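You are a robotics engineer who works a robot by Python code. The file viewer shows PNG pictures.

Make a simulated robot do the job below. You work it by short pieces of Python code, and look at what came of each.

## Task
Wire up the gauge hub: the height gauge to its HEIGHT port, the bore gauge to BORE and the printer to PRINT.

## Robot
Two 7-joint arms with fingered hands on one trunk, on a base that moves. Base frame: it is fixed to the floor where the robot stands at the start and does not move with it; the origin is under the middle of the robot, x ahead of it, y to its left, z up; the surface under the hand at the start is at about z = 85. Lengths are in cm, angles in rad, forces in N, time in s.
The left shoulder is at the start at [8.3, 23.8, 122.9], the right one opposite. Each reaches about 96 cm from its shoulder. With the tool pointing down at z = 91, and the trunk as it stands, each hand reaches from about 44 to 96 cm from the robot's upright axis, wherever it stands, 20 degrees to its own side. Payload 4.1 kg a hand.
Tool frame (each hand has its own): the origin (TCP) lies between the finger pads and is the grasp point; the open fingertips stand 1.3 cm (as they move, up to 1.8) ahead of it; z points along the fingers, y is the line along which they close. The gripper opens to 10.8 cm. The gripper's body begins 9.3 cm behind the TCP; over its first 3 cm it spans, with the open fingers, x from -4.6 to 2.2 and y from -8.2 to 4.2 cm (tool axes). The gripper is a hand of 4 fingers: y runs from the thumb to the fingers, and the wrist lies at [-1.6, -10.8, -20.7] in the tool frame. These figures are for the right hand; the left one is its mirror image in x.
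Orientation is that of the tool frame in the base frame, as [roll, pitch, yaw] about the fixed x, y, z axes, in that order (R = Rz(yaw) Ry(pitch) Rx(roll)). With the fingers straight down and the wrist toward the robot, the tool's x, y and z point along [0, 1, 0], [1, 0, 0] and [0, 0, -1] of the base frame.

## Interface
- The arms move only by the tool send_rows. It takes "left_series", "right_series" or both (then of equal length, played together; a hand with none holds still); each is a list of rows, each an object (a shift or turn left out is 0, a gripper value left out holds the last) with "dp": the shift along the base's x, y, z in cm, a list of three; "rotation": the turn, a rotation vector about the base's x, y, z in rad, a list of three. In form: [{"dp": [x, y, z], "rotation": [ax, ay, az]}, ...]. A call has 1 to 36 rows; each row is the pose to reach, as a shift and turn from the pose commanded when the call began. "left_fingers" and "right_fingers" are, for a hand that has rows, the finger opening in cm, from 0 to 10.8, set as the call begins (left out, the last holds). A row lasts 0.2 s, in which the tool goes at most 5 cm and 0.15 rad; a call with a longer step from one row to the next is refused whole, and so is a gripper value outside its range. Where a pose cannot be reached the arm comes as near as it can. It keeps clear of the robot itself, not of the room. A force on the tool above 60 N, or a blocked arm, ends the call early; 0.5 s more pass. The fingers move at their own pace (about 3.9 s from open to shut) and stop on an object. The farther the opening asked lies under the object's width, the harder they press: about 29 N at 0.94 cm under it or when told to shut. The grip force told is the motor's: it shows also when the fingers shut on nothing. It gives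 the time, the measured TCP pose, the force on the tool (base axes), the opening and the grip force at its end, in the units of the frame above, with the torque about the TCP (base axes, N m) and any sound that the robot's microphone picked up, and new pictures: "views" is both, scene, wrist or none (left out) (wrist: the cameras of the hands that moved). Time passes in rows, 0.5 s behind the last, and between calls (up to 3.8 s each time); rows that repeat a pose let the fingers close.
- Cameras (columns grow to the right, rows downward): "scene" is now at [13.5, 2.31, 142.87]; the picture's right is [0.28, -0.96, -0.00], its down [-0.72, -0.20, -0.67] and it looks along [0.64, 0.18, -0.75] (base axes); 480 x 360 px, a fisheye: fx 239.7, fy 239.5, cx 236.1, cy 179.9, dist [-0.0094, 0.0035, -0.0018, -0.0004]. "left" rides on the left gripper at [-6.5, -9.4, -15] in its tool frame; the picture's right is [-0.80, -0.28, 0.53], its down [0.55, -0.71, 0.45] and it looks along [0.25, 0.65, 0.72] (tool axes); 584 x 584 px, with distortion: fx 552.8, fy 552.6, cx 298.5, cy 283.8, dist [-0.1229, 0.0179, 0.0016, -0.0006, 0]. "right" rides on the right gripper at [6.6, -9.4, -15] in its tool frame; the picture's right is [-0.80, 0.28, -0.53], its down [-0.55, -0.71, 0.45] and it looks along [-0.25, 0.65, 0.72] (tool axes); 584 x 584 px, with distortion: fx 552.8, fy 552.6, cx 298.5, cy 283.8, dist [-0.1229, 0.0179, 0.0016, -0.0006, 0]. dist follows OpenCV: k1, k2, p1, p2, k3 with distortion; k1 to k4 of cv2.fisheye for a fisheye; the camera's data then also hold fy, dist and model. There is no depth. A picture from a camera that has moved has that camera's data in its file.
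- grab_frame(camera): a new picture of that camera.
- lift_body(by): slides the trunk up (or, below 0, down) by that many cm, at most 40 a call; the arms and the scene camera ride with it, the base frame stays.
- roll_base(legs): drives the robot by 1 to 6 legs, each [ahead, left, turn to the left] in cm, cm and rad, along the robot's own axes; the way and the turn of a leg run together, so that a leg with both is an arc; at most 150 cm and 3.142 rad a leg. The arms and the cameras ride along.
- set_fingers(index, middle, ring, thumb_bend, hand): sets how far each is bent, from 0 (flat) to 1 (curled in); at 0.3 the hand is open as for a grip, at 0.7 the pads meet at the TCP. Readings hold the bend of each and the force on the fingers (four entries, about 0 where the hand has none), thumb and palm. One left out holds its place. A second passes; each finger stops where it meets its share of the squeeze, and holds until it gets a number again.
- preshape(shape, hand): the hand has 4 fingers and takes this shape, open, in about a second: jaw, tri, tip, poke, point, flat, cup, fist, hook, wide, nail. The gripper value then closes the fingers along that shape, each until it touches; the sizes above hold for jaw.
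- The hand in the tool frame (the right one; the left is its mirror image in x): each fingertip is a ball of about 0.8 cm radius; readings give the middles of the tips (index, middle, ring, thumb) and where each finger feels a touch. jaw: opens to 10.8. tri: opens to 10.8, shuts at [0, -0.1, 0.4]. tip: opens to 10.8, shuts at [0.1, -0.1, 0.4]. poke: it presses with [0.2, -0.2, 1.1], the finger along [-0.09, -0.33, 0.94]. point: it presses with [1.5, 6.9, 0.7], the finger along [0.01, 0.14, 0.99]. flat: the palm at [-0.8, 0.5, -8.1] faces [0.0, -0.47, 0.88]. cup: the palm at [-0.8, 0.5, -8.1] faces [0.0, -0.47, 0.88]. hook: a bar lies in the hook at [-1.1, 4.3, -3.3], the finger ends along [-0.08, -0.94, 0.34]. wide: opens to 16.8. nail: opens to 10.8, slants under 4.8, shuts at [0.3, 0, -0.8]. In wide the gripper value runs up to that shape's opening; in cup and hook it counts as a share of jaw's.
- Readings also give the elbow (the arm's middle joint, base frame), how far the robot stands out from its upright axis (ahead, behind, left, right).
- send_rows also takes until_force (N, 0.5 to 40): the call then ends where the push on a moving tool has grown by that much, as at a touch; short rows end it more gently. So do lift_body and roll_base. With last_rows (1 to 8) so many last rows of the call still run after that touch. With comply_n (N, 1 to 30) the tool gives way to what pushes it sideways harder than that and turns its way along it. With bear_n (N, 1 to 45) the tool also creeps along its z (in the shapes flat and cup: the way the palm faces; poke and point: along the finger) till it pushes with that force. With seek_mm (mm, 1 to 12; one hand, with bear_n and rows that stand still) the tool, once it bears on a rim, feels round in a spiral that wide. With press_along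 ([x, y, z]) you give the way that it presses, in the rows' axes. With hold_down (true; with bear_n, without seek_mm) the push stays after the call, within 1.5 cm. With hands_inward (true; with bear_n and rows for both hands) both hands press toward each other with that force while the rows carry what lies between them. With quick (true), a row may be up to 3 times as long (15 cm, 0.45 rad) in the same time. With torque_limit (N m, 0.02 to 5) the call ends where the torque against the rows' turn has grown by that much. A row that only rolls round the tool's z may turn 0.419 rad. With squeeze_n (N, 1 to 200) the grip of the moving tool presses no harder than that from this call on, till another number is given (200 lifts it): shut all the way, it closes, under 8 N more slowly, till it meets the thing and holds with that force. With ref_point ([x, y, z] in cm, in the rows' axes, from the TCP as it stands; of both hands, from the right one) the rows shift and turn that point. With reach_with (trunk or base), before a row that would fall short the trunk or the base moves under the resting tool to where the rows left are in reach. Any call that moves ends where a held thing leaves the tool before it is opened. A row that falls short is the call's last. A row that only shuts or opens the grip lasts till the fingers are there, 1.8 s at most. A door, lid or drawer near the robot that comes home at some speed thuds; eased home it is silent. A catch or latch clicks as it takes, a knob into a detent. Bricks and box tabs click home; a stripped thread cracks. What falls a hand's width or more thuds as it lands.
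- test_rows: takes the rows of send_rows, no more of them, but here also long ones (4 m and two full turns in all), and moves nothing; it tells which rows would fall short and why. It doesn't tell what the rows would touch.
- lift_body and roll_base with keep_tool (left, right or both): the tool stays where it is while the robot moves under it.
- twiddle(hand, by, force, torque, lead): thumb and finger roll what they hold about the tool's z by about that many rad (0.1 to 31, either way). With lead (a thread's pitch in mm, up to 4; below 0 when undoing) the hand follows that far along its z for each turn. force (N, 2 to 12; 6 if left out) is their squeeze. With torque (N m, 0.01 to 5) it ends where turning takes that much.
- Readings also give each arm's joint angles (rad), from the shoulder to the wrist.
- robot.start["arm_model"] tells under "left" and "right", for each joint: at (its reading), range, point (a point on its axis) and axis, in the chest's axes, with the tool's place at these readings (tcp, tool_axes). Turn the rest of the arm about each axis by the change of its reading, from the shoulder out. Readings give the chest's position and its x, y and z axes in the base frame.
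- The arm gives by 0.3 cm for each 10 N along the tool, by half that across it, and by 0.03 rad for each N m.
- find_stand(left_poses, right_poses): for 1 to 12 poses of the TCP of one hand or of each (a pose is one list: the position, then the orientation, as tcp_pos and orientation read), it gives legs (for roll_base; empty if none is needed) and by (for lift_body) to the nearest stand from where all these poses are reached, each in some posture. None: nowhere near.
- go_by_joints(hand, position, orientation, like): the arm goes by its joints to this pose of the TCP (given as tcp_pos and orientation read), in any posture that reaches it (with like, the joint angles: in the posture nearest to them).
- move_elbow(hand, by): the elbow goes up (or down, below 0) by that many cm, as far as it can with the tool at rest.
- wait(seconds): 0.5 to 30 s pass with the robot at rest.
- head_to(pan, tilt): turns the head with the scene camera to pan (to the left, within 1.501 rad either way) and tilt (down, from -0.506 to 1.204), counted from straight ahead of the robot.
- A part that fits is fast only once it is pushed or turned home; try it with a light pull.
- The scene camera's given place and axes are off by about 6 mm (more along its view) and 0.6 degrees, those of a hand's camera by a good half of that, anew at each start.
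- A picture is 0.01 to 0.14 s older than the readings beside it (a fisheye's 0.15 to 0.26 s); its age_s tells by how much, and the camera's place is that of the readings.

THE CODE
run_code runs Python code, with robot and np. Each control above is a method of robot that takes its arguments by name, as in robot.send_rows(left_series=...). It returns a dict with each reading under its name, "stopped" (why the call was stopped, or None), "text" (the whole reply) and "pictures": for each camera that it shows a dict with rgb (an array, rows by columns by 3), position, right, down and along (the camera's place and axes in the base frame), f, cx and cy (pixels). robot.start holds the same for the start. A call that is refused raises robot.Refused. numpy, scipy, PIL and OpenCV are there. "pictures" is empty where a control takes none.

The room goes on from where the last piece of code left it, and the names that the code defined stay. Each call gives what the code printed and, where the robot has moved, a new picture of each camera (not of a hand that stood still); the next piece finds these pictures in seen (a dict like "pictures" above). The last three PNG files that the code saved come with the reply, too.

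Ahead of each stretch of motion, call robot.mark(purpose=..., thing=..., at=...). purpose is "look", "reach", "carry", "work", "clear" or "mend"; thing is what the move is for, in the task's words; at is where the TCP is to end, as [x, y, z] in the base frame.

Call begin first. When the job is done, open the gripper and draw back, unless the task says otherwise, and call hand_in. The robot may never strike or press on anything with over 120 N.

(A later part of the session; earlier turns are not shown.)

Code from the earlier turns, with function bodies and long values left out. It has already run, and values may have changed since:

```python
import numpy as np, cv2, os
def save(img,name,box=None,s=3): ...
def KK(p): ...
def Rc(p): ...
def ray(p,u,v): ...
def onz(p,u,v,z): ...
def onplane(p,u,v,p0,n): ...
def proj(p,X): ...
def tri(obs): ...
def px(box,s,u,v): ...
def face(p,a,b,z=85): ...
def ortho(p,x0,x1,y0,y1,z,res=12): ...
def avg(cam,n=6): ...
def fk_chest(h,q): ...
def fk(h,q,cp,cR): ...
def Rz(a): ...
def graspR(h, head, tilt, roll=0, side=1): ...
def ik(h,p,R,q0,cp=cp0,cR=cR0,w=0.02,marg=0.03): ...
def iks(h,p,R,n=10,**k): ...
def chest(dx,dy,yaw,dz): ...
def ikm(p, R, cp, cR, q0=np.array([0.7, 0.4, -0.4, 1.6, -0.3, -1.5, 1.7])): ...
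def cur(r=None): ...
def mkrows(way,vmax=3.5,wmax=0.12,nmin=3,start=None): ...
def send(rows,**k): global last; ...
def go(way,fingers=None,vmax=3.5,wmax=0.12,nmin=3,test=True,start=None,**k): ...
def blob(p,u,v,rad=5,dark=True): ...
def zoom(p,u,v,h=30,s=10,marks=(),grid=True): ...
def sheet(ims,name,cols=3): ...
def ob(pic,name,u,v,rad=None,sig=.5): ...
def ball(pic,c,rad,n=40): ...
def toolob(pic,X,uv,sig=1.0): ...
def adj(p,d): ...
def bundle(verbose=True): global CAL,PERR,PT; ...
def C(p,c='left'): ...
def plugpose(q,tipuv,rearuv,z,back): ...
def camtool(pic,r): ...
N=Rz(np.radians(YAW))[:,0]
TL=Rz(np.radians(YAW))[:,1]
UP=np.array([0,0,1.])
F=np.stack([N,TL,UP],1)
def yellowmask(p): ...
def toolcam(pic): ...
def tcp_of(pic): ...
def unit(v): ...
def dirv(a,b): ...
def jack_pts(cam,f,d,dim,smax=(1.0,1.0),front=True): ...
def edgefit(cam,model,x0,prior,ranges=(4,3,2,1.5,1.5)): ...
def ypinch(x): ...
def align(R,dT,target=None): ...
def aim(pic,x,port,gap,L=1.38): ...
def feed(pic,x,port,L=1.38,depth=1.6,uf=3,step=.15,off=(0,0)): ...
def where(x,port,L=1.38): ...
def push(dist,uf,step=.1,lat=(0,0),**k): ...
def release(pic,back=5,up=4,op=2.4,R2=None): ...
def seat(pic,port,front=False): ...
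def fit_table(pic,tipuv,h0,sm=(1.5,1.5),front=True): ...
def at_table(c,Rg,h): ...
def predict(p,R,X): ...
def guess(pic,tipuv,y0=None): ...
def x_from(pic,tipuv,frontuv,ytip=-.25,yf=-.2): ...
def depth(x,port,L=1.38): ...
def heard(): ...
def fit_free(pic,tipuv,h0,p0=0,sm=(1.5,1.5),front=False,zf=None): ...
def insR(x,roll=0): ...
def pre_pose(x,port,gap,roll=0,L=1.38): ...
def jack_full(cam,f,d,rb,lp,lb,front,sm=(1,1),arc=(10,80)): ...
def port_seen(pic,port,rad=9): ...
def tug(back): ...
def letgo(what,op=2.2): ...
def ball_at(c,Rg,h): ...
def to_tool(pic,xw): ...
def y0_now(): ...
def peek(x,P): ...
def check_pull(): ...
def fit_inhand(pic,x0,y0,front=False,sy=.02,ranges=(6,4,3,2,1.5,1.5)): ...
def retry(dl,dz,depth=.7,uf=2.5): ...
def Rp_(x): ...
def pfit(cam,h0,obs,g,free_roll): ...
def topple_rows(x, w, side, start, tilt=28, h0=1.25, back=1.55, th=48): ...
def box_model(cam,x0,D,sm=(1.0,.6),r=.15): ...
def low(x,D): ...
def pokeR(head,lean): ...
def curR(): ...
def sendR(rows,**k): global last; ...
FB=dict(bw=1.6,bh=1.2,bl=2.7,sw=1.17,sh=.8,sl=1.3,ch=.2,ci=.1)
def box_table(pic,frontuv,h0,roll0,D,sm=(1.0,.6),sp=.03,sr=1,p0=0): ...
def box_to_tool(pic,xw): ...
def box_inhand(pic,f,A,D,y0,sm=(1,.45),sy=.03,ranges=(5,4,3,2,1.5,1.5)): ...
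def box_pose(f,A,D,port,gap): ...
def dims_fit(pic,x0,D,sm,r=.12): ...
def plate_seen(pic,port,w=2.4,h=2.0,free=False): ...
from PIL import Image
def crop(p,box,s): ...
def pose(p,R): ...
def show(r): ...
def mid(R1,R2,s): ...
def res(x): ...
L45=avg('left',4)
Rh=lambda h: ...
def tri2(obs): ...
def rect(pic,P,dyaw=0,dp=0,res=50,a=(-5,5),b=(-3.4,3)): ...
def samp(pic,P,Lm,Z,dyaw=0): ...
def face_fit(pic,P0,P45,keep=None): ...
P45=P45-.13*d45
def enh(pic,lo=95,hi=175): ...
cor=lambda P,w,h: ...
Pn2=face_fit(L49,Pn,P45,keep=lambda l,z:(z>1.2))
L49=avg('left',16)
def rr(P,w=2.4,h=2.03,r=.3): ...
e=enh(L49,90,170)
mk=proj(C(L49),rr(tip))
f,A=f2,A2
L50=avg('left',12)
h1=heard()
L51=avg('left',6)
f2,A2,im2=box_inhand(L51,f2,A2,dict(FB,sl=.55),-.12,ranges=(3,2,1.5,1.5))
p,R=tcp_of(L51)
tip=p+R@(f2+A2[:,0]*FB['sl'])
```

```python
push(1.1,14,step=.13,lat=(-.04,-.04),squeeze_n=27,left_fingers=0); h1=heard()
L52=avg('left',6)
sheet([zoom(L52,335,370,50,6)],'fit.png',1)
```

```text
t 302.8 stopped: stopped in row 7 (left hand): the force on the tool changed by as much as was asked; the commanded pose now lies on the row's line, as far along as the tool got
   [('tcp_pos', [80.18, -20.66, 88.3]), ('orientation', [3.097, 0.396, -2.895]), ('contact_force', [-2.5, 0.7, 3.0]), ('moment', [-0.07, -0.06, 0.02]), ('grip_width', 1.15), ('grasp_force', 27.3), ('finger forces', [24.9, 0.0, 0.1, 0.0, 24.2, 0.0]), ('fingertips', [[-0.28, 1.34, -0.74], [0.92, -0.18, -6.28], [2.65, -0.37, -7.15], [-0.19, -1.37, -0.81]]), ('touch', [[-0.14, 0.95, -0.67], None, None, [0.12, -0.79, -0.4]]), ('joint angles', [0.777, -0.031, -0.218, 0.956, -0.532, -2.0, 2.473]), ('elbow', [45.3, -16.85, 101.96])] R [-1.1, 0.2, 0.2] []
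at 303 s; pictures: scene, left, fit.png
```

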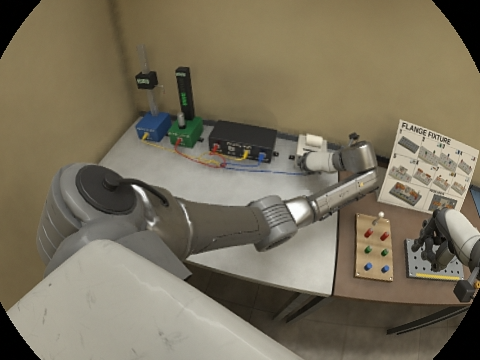

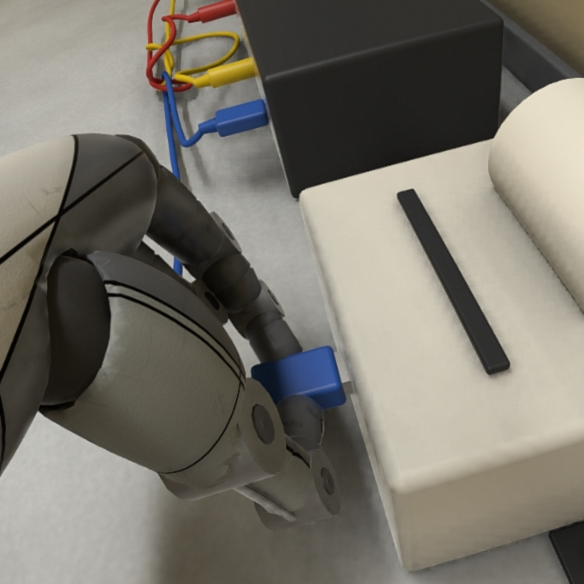

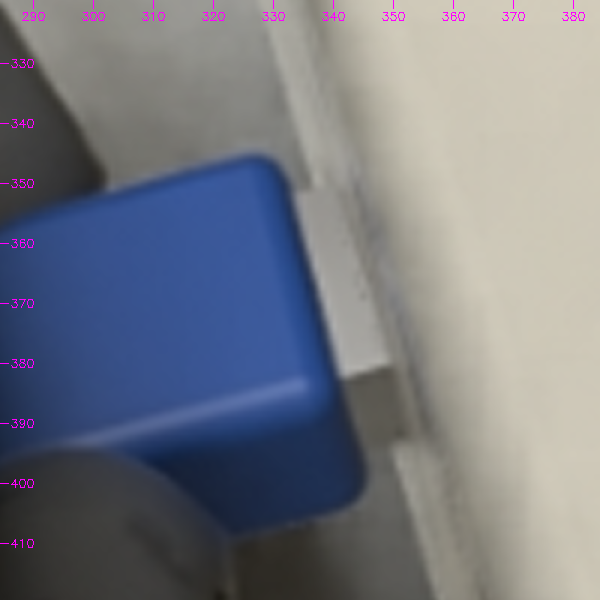

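```python
push(1.0,16,step=.1,lat=(0,.05)); h1=heard()
L53=avg('left',6)
sheet([zoom(L53,335,370,50,6)],'fit.png',1)
```

```text
t 305.4 stopped: stopped in row 10 (left hand): the force on the tool changed by as much as was asked; the commanded pose now lies on the row's line, as far along as the tool got
   [('tcp_pos', [80.47, -20.81, 88.34]), ('orientation', [3.095, 0.396, -2.892]), ('contact_force', [-6.8, 1.0, 1.2]), ('moment', [0.02, -0.12, 0.06]), ('grip_width', 1.15), ('grasp_force', 27.1), ('finger forces', [24.8, 0.0, 0.1, 0.0, 23.7, 0.0]), ('fingertips', [[-0.28, 1.34, -0.74], [0.92, -0.18, -6.28], [2.65, -0.37, -7.15], [-0.19, -1.37, -0.81]]), ('touch', [[-0.12, 0.86, -0.56], None, None, [0.11, -0.77, -0.42]]), ('joint angles', [0.789, -0.031, -0.213, 0.935, -0.529, -1.993, 2.477]), ('elbow', [45.57, -16.86, 102.49])] R [0.1, -0.7, -0.4] ['heard: snap']
at 305 s; pictures: scene, left, fit.png
```

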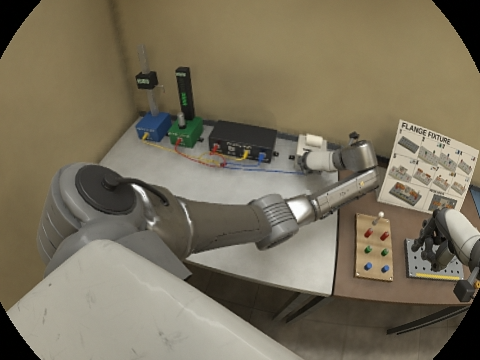

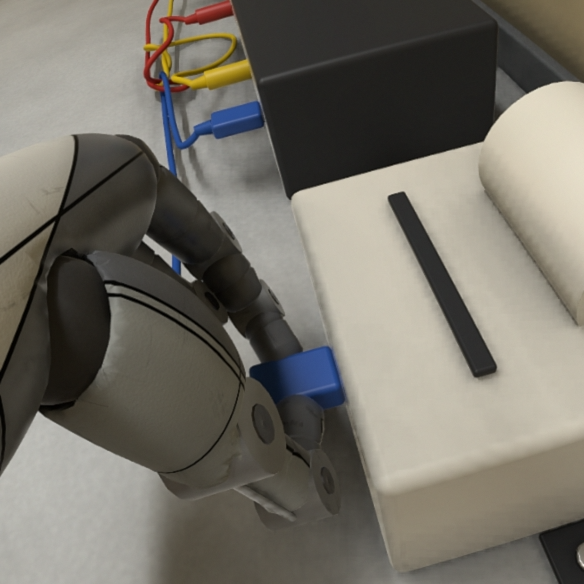

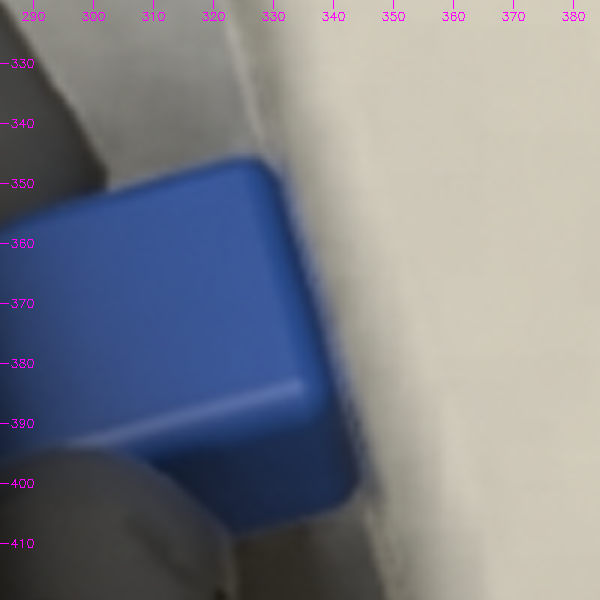

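```python
fp=check_pull()
L54=avg('left',6)
sheet([zoom(L53,335,370,50,6),zoom(L54,335,370,50,6)],'fit.png',2)
```

```text
t 306.7 stopped: None
   [('tcp_pos', [80.35, -20.7, 88.33]), ('orientation', [3.095, 0.396, -2.892]), ('contact_force', [5.3, 2.1, 1.6]), ('moment', [-0.01, -0.01, 0.03]), ('grip_width', 1.1), ('grasp_force', 26.9), ('finger forces', [25.1, 0.1, 0.0, 0.0, 24.1, 0.0]), ('fingertips', [[-0.28, 1.34, -0.74], [0.92, -0.18, -6.28], [2.65, -0.37, -7.15], [-0.19, -1.37, -0.81]]), ('touch', [[-0.09, 0.86, -0.63], None, None, [0.11, -0.83, -0.61]]), ('joint angles', [0.782, -0.021, -0.239, 0.955, -0.504, -2.009, 2.485]), ('elbow', [45.58, -16.48, 102.2])] R [-0.6, -0.3, -0.4] []
pull [4.7  0.96 1.7 ]
at 307 s; pictures: scene, fit.png
```

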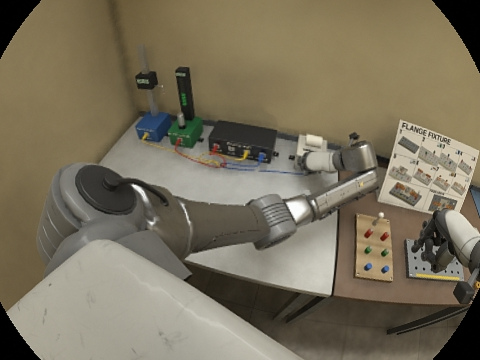

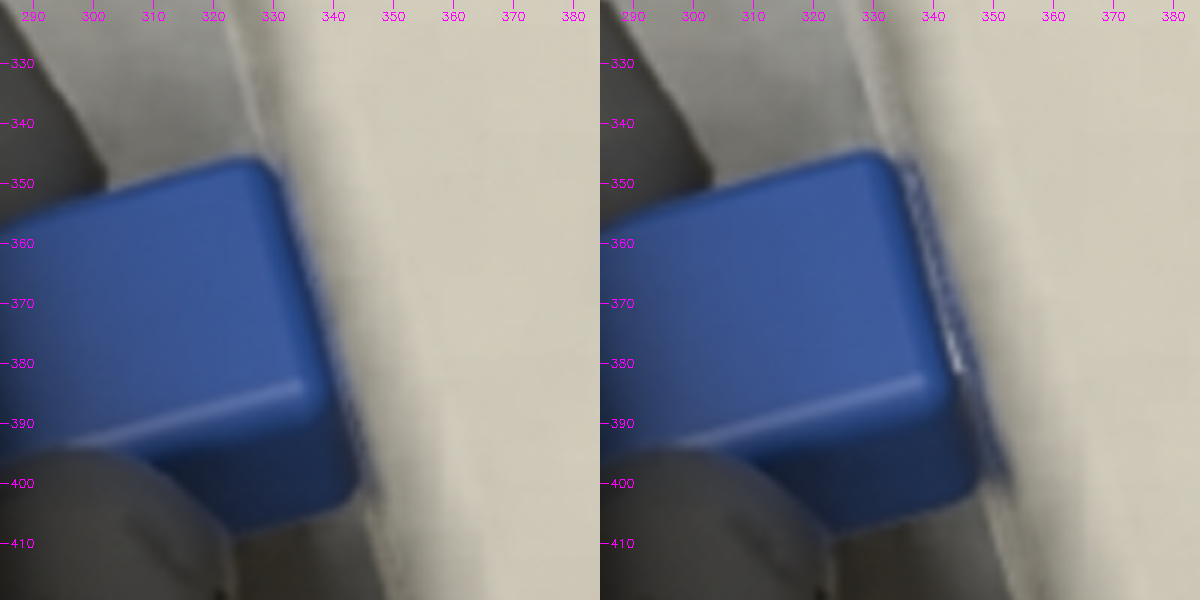

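```python
push(.5,11,step=.17)
La_=avg('left',4)
letgo("printer cable's plug",2.4)
L55=avg('left',6)
sheet([zoom(La_,335,370,50,6),zoom(L55,335,370,50,6),cv2.resize(L55['rgb'],(600,600))],'fit.png',3)
```

```text
t 307.8 stopped: None
   [('tcp_pos', [80.37, -20.71, 88.31]), ('orientation', [3.093, 0.395, -2.896]), ('contact_force', [-6.7, -0.9, 1.2]), ('moment', [0.01, -0.01, 0.02]), ('grip_width', 1.16), ('grasp_force', 26.8), ('finger forces', [25.3, 0.0, 0.1, 0.0, 24.2, 0.0]), ('fingertips', [[-0.28, 1.34, -0.74], [0.92, -0.18, -6.28], [2.65, -0.37, -7.15], [-0.19, -1.37, -0.81]]), ('touch', [[-0.21, 0.91, -0.61], None, None, [0.07, -0.79, -0.63]]), ('joint angles', [0.787, -0.021, -0.237, 0.942, -0.501, -2.002, 2.485]), ('elbow', [45.42, -16.76, 102.59])] R [-0.2, -0.4, -0.1] []
t 310.6 stopped: None
   [('tcp_pos', [80.33, -20.87, 88.36]), ('orientation', [3.093, 0.395, -2.896]), ('contact_force', [-0.2, 0.1, -0.3]), ('moment', [0.0, 0.05, 0.01]), ('grip_width', 2.38), ('grasp_force', 0.1), ('finger forces', [0.0, 0.0, 0.0, 0.1, 0.1, 0.1]), ('fingertips', [[-0.24, 1.98, -0.71], [0.9, -0.44, -5.17], [2.73, -0.8, -6.17], [0.01, -2.02, -0.86]]), ('touch', None), ('joint angles', [0.785, -0.021, -0.239, 0.948, -0.503, -2.004, 2.485]), ('elbow', [45.52, -16.95, 102.19])] R [0.4, 0.9, 0.3] []
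at 311 s; pictures: scene, left, fit.png
```

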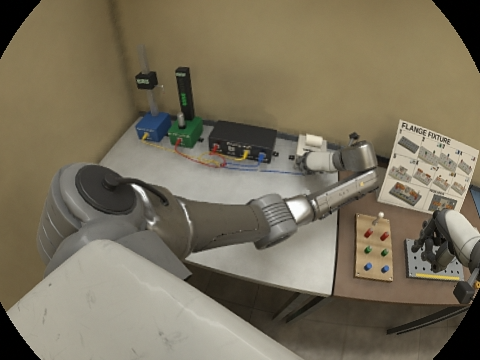

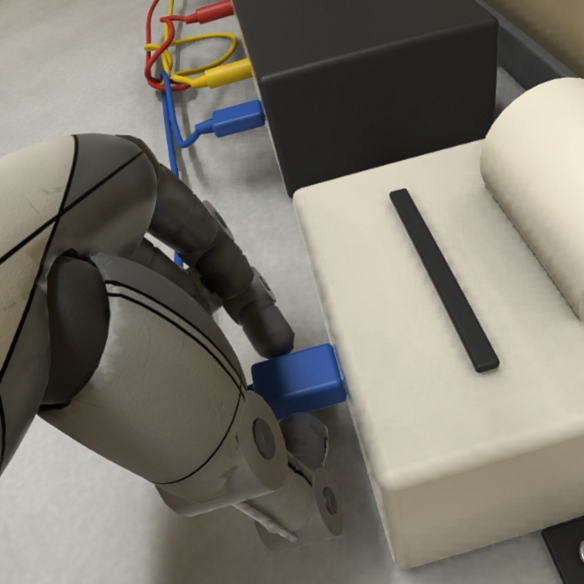

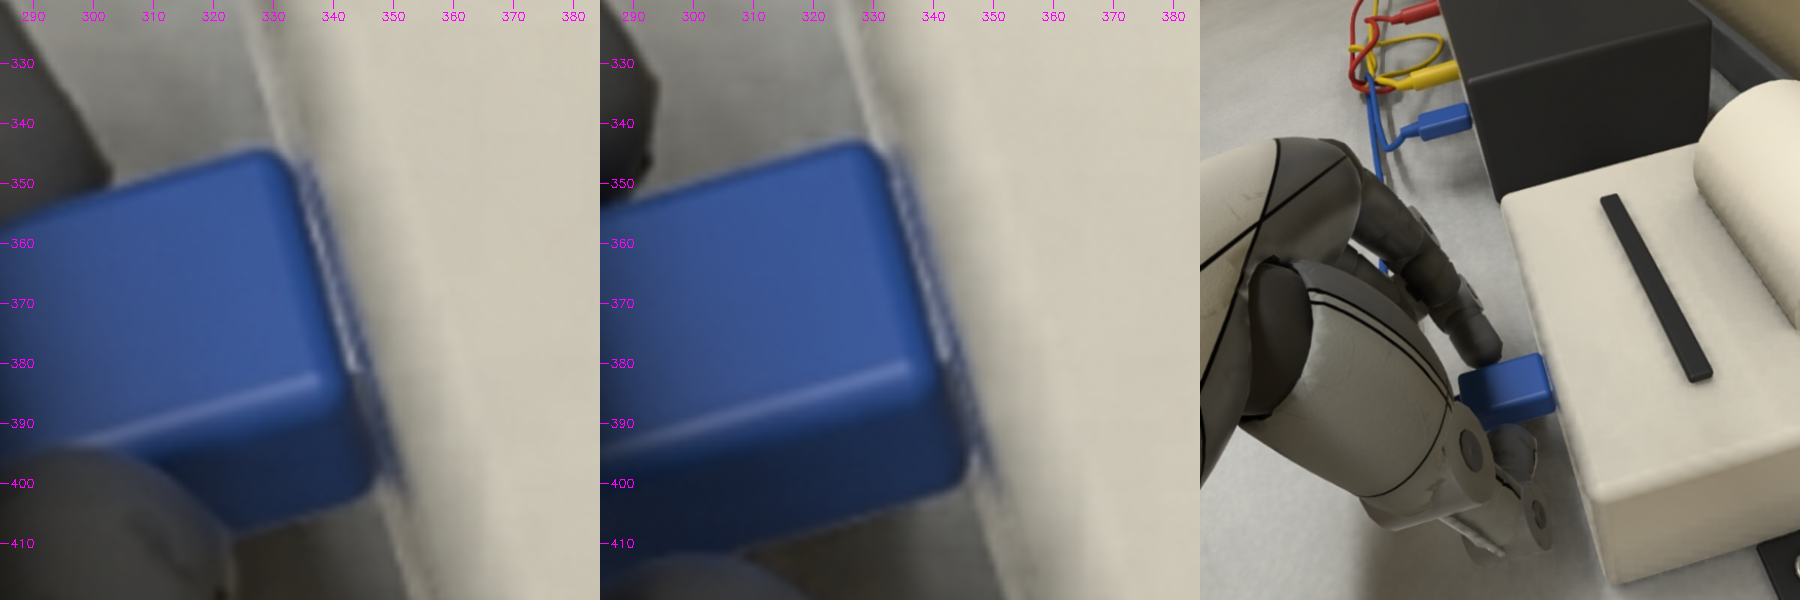

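```python
robot.mark(purpose='work',thing="printer cable's plug",at=(cur()[0]+.2*N).tolist())
send([dict(dp=[0,0,0])],left_fingers=0,squeeze_n=27)
push(1.0,17,step=.1)
L56=avg('left',6)
sheet([zoom(L53,335,370,50,6),zoom(L56,335,370,50,6)],'fit.png',2)
```

```text
t 311.9 stopped: None
   [('tcp_pos', [80.32, -20.83, 88.32]), ('orientation', [3.093, 0.395, -2.896]), ('contact_force', [-1.4, 0.2, -0.3]), ('moment', [-0.04, 0.01, 0.0]), ('grip_width', 1.29), ('grasp_force', 26.8), ('finger forces', [23.3, 0.0, 0.0, 0.1, 22.6, 0.1]), ('fingertips', [[-0.28, 1.42, -0.83], [0.85, -0.44, -5.69], [2.73, -0.72, -6.57], [-0.11, -1.25, -0.85]]), ('touch', [[-0.2, 0.9, -0.85], None, None, [-0.14, -0.78, -0.64]]), ('joint angles', [0.784, -0.021, -0.237, 0.948, -0.503, -2.004, 2.485]), ('elbow', [45.52, -16.95, 102.19])] R [0.1, -0.3, -0.4] []
t 313.8 stopped: stopped in row 7 (left hand): the force on the tool changed by as much as was asked; the commanded pose now lies on the row's line, as far along as the tool got
   [('tcp_pos', [80.63, -20.86, 88.21]), ('orientation', [3.096, 0.397, -2.897]), ('contact_force', [-6.4, 0.4, 1.5]), ('moment', [-0.02, -0.07, -0.02]), ('grip_width', 1.27), ('grasp_force', 26.8), ('finger forces', [25.1, 0.0, 0.0, 0.1, 23.2, 0.0]), ('fingertips', [[-0.28, 1.42, -0.83], [0.92, -0.29, -6.22], [2.69, -0.5, -7.1], [-0.09, -1.29, -1.06]]), ('touch', [[-0.16, 1.01, -0.75], None, None, [0.05, -0.71, -0.55]]), ('joint angles', [0.789, -0.023, -0.236, 0.935, -0.503, -1.995, 2.489]), ('elbow', [46.04, -16.74, 102.36])] R [-0.5, -0.2, -0.2] []
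at 314 s; pictures: scene, left, fit.png
```

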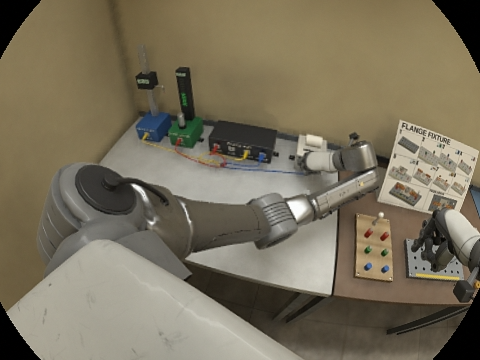

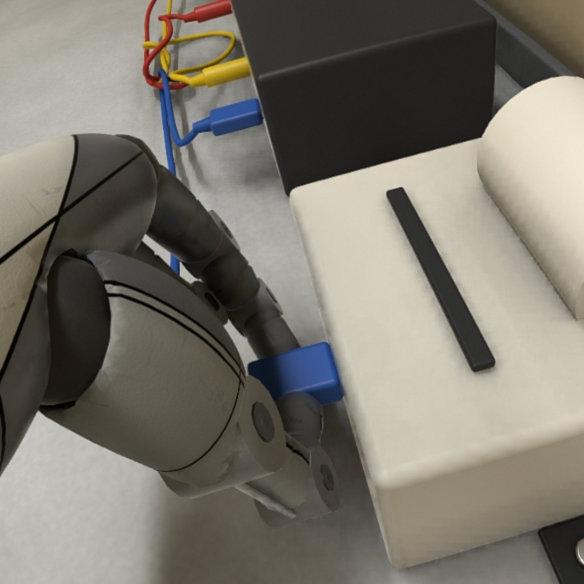

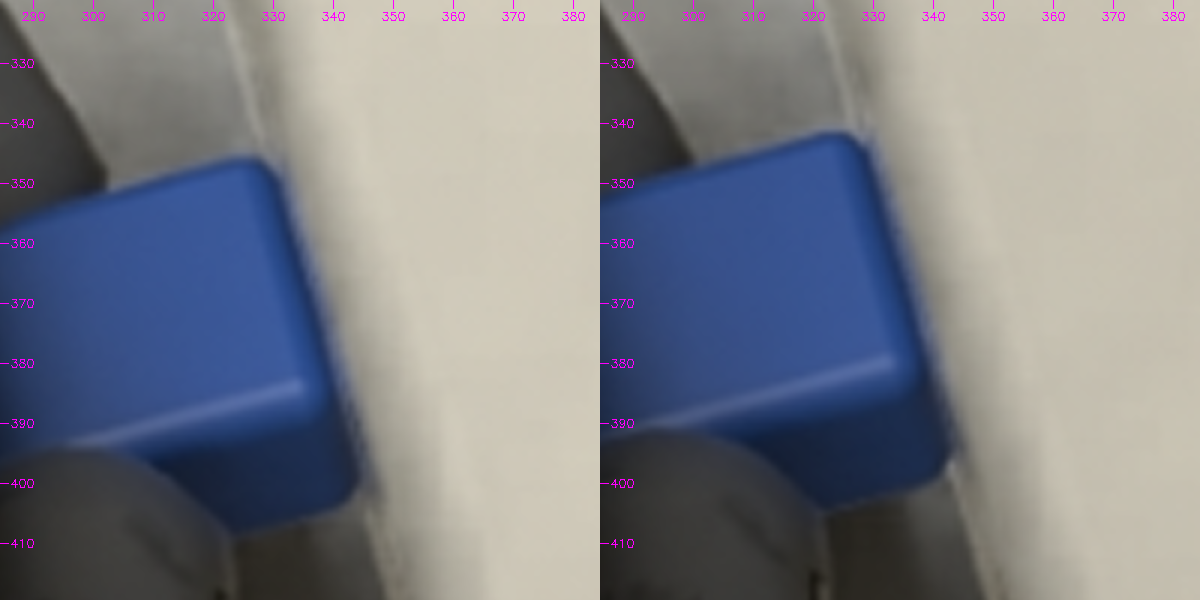

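```python
letgo("printer cable's plug",2.6)
L57=avg('left',10)
p,R=cur()
for pe,h,tl in [((62,16,101),-10,25),((62,14,100),-20,25),((60,18,102),-25,25)]:
    Re=graspR('left',h,tl,1); pe=np.array(pe,float)
    tc=toolcam(L57); cam=dict(tc,position=pe+Re@tc['position'],right=Re@tc['right'],down=Re@tc['down'],along=Re@tc['along'])
    print({k:np.round(proj(cam,PT[k][None])[0]) for k in ('BORE','bg','hg')})
    rows=mkrows([(p+2.6*UP-.3*N,R),(p+7*UP-4*N,R),(pe,Re)],3,.12); print(len(rows),robot.test_rows(left_series=rows)['text'][:260])
sheet([zoom(L57,335,370,50,7),zoom(L57,215,70,70,5)],'fit.png',2)
```

```text
t 316.1 stopped: None
   [('tcp_pos', [80.49, -20.91, 88.15]), ('orientation', [3.094, 0.394, -2.896]), ('contact_force', [0.1, -0.1, -0.2]), ('moment', [0.0, 0.03, -0.02]), ('grip_width', 2.75), ('grasp_force', 0.1), ('finger forces', [0.0, 0.0, 0.0, 0.0, 0.0, 0.1]), ('fingertips', [[-0.05, 2.12, -0.73], [0.91, -0.48, -5.2], [2.65, -0.67, -6.11], [0.03, -2.12, -0.97]]), ('touch', None), ('joint angles', [0.787, -0.023, -0.236, 0.941, -0.504, -2.0, 2.487]), ('elbow', [45.51, -16.81, 102.24])] R [-0.6, -0.1, -0.7] []
{'BORE': array([578., 413.]), 'bg': array([388., 263.]), 'hg': array([264., 166.])}
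23 left hand would fall short: row 6, 7, 8, 9, 10, 11, 12, 13, 14, 15, 16, 17, 18, 19 (row 6: the arm would meet the robot's body; short by 1.4 cm and 0.0 rad; another posture of the arm reaches the last pose; with reach_with the robot looks for a place from whic
{'BORE': array([524., 348.]), 'bg': array([325., 237.]), 'hg': array([191., 164.])}
22 left hand would fall short: row 6, 7, 8, 9, 10, 11, 12, 13, 14, 15, 16, 17 (row 6: the arm would meet the robot's body; short by 1.5 cm and 0.0 rad; another posture of the arm reaches the last pose; with reach_with the robot looks for a place from which the ro
{'BORE': array([579., 371.]), 'bg': array([365., 271.]), 'hg': array([211., 199.])}
24 left hand would fall short: row 6, 7, 8, 9, 10, 11, 12, 13, 14, 15, 16, 17, 18, 19 (row 6: the arm would meet the robot's body; short by 1.5 cm and 0.0 rad; another posture of the arm reaches the last pose; with reach_with the robot looks for a place from whic
at 316 s; pictures: scene, left, fit.png
```

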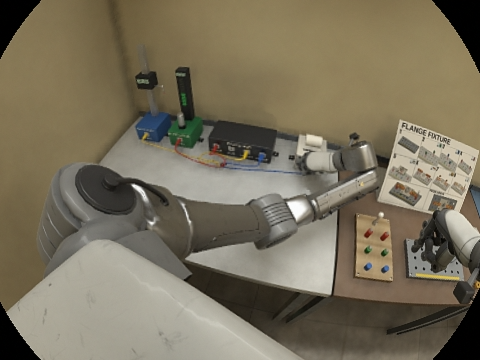

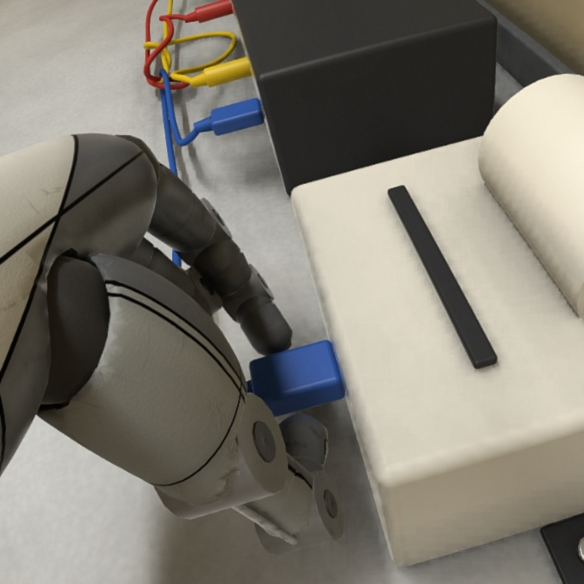

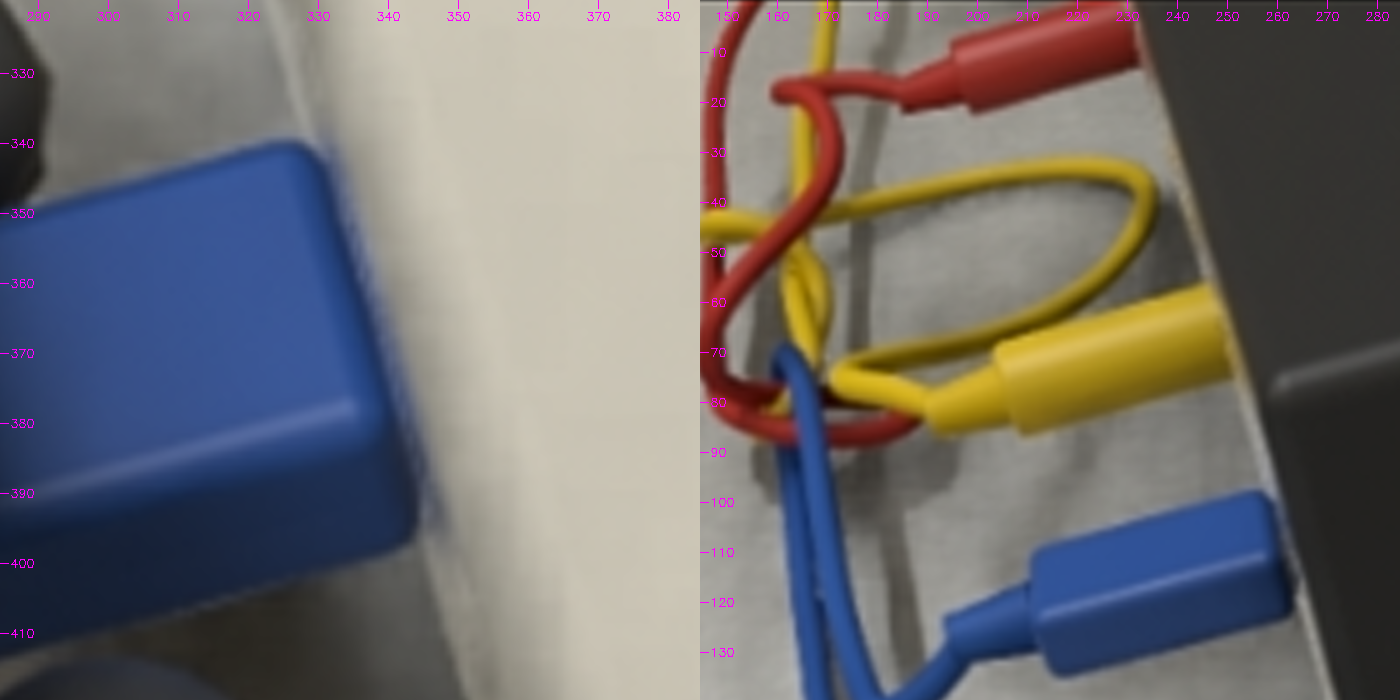

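```python
Zr=lambda d: Rz(np.radians(d))@R
best=None
for pe,h,tl in [((63,17,101),-14,22),((62,18,102),-22,22)]:
    Re=graspR('left',h,tl,1); pe=np.array(pe,float)
    cam=dict(tc,position=pe+Re@tc['position'],right=Re@tc['right'],down=Re@tc['down'],along=Re@tc['along'])
    print({k:np.round(proj(cam,(PT[k]-2*N)[None])[0]) for k in ('BORE','bg','hg')})
    rows=mkrows([(p+2.6*UP-.2*N,Zr(-5)),(p+7.5*UP-3*N+2*TL,Zr(-20)),(np.array([70,-4,100.]),graspR('left',-22,22,1)),(pe,Re)],3,.12); t=robot.test_rows(left_series=rows)['text']; print(len(rows),t[:260])
    if best is None and t.startswith('every'): best=(rows,pe)
```

```text
{'BORE': array([559., 438.]), 'bg': array([354., 288.]), 'hg': array([224., 192.])}
23 every row is in reach
left fingertips at the last pose, as now bent (base frame): [[63.4, 19.3, 101.9], [60.3, 17.4, 105.6], [58.3, 17.6, 105.6], [62.2, 15.2, 101.9]]
{'BORE': array([566., 420.]), 'bg': array([348., 300.]), 'hg': array([200., 218.])}
23 every row is in reach
left fingertips at the last pose, as now bent (base frame): [[62.7, 20.2, 102.9], [59.3, 18.8, 106.6], [57.4, 19.2, 106.6], [61.0, 16.4, 102.9]]
at 316 s; pictures: scene
```

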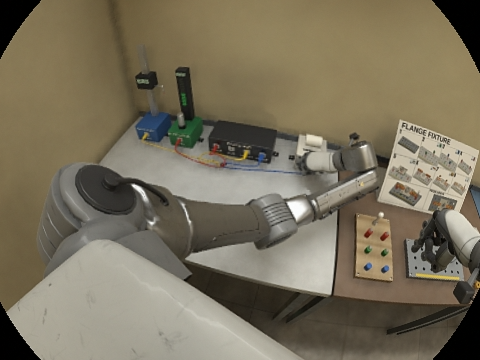

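```python
Re=graspR('left',-6,22,1); pe=np.array([63.,19,104])
cam=dict(tc,position=pe+Re@tc['position'],right=Re@tc['right'],down=Re@tc['down'],along=Re@tc['along'])
print({k:np.round(proj(cam,(PT[k]-2*N)[None])[0]) for k in ('BORE','bg','hg')})
rows=mkrows([(p+2.6*UP-.2*N,Zr(-5)),(p+7.5*UP-3*N+2*TL,Zr(-20)),(np.array([70,-4,102.]),graspR('left',-16,22,1)),(pe,Re)],3,.12); t=robot.test_rows(left_series=rows)['text']; print(len(rows),t[:260])
if not t.startswith('every'): rows,pe=best
robot.mark(purpose='clear',thing="printer cable's plug",at=pe.tolist())
send(rows,left_fingers=3.6)
L58=avg('left',10); S=avg('scene',8); R58=avg('right',8)
ims=[zoom(L58,*proj(C(L58),(PT[k]-1*N)[None])[0],50,6) for k in ('bg','hg')]+[zoom(R58,160,138,50,6),zoom(R58,50,50,50,6)]
sheet(ims,'fit.png',2)
Image.fromarray(ortho(C(S,'scene'),45,95,-32,55,85.5,14)).save('c.png')
```

```text
{'BORE': array([585., 520.]), 'bg': array([402., 336.]), 'hg': array([284., 216.])}
24 every row is in reach
left fingertips at the last pose, as now bent (base frame): [[63.1, 21.3, 104.9], [60.3, 19.0, 108.6], [58.3, 18.9, 108.6], [62.5, 17.1, 104.9]]
t 321.9 stopped: None
   [('tcp_pos', [63.08, 19.22, 104.18]), ('orientation', [3.123, 0.38, 3.027]), ('contact_force', [-0.1, -0.4, -0.9]), ('moment', [0.05, -0.03, 0.06]), ('grip_width', 3.65), ('grasp_force', 0.1), ('finger forces', [0.0, 0.0, 0.1, 0.1, 0.0, 0.0]), ('fingertips', [[-0.09, 2.55, -0.79], [0.86, -0.4, -5.12], [2.64, -0.78, -6.0], [0.12, -2.6, -0.93]]), ('touch', None), ('joint angles', [0.354, 0.208, 0.574, 2.213, -0.569, -1.976, 0.983]), ('elbow', [37.68, 0.59, 94.04])] R [0.0, 0.0, 0.5] []
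at 322 s; pictures: scene, left, fit.png, c.png
```

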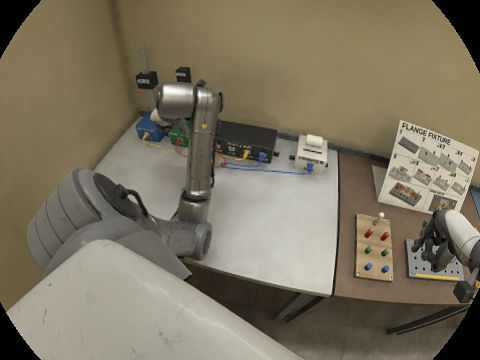

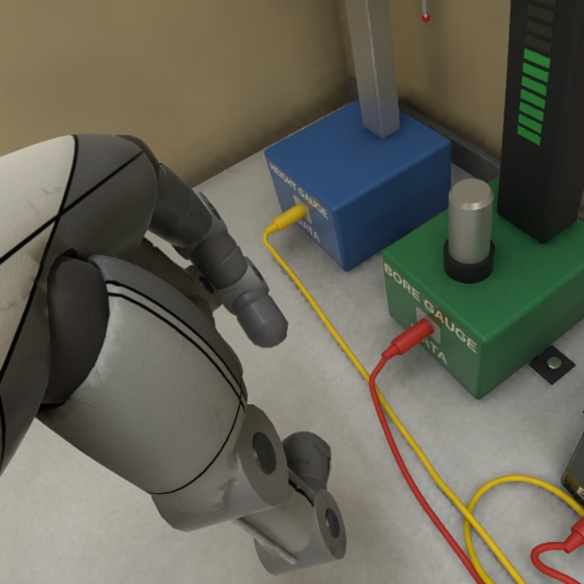

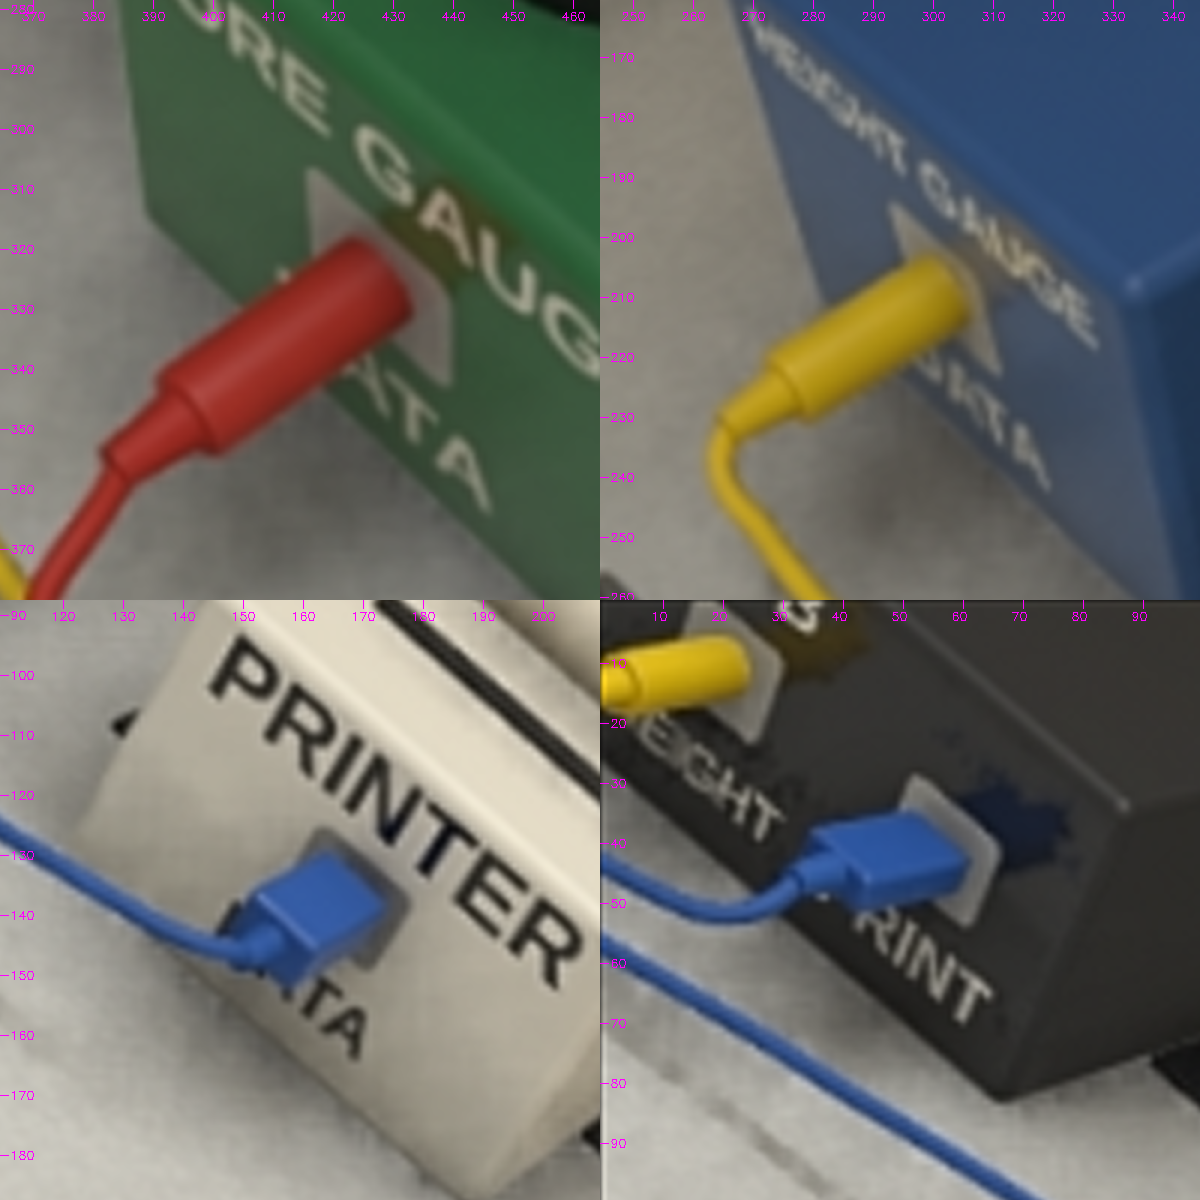

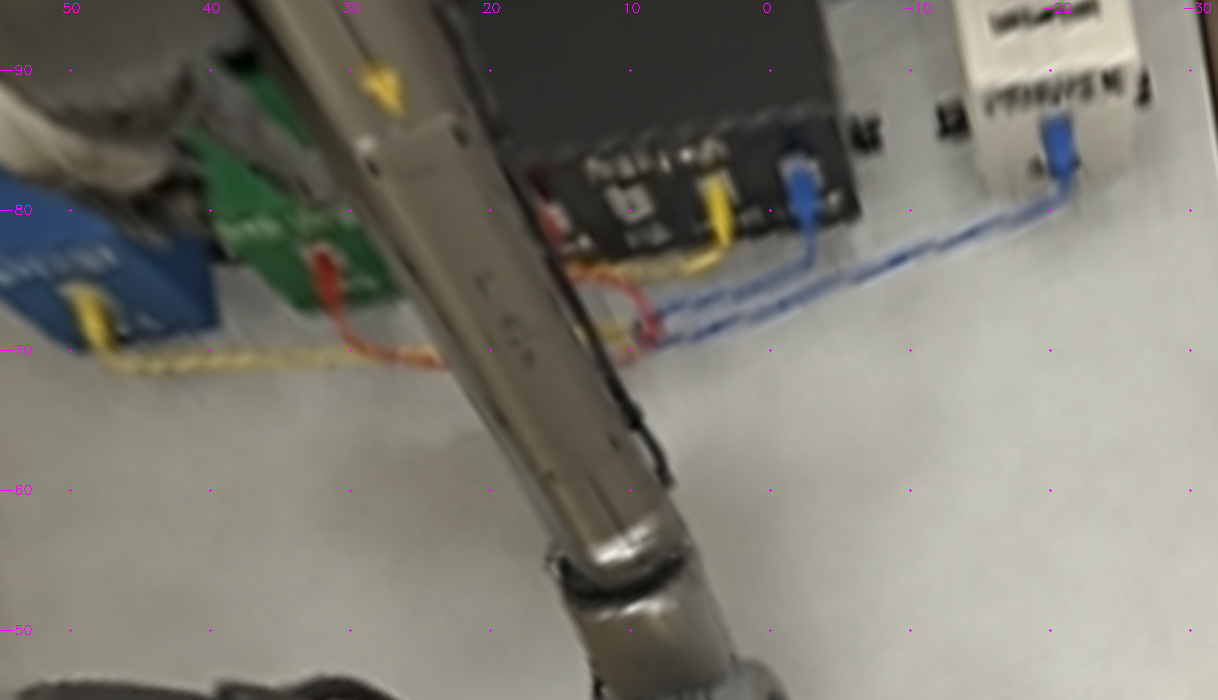

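```python
robot.mark(purpose='clear',thing="gauge hub",at=curR()[0].tolist())
last=robot.preshape(shape='jaw',hand='right'); show(last); print(last['right_grip_width'])
S=avg('scene',8); R59=avg('right',4); L59=avg('left',4)
sheet([L59['rgb'],R59['rgb']],'fit.png',2)
Image.fromarray(crop(S,(110,40,350,210),5)).save('c.png')
```

```text
t 322.8 stopped: None
   [('tcp_pos', [63.08, 19.21, 104.18]), ('orientation', [3.123, 0.38, 3.027]), ('contact_force', [0.2, 0.7, -0.1]), ('moment', [0.01, 0.0, 0.02]), ('grip_width', 3.65), ('grasp_force', 0.1), ('finger forces', [0.0, 0.0, 0.0, 0.0, 0.0, 0.0]), ('fingertips', [[-0.09, 2.55, -0.79], [0.86, -0.4, -5.12], [2.64, -0.78, -6.0], [0.12, -2.6, -0.93]]), ('touch', None), ('joint angles', [0.354, 0.206, 0.574, 2.213, -0.569, -1.976, 0.983]), ('elbow', [37.69, 0.37, 93.67])] R [-0.7, 0.6, 0.1] []
10.09
at 323 s; pictures: scene, right, fit.png, c.png
```

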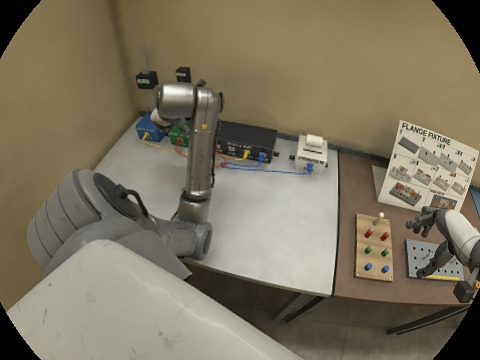

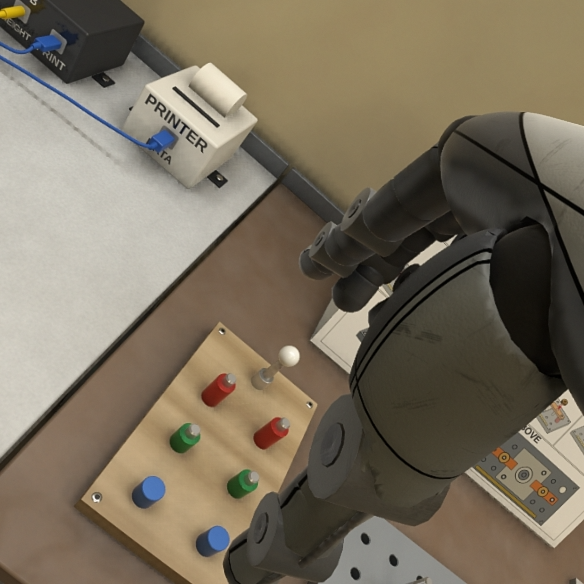

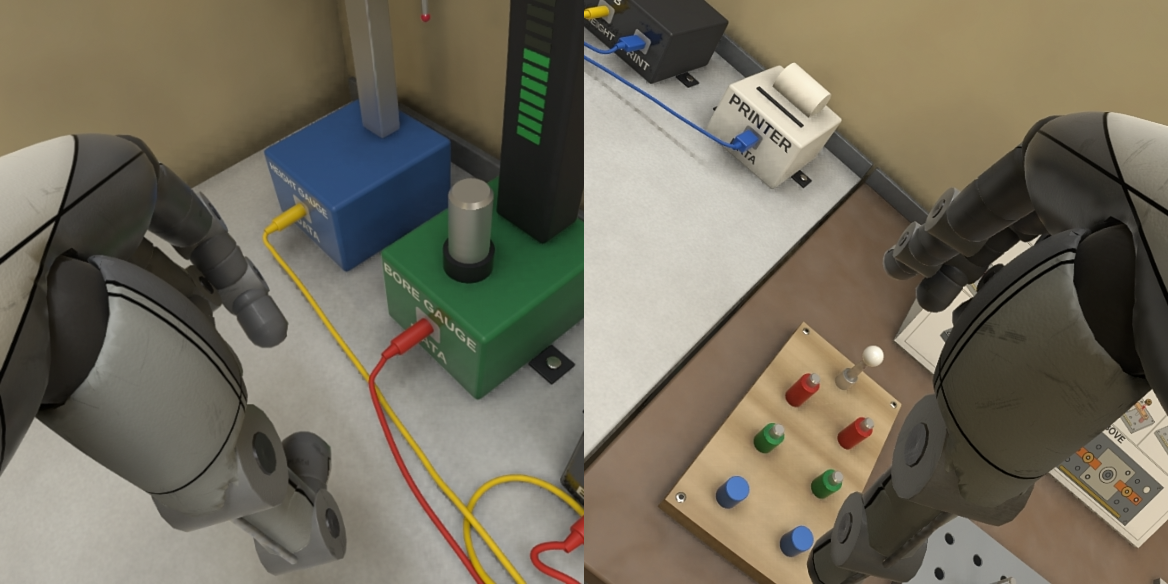

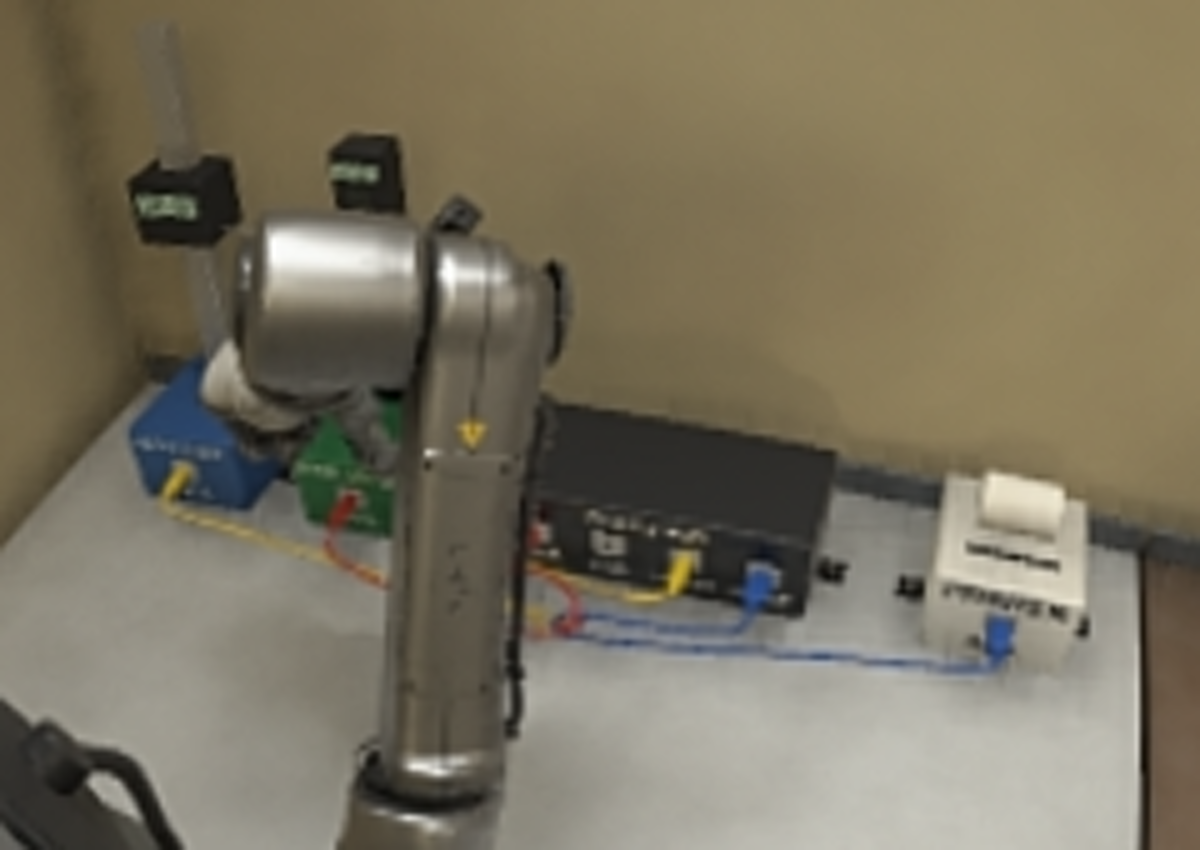

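Request:
hand_in()

```text
Handed in.
```

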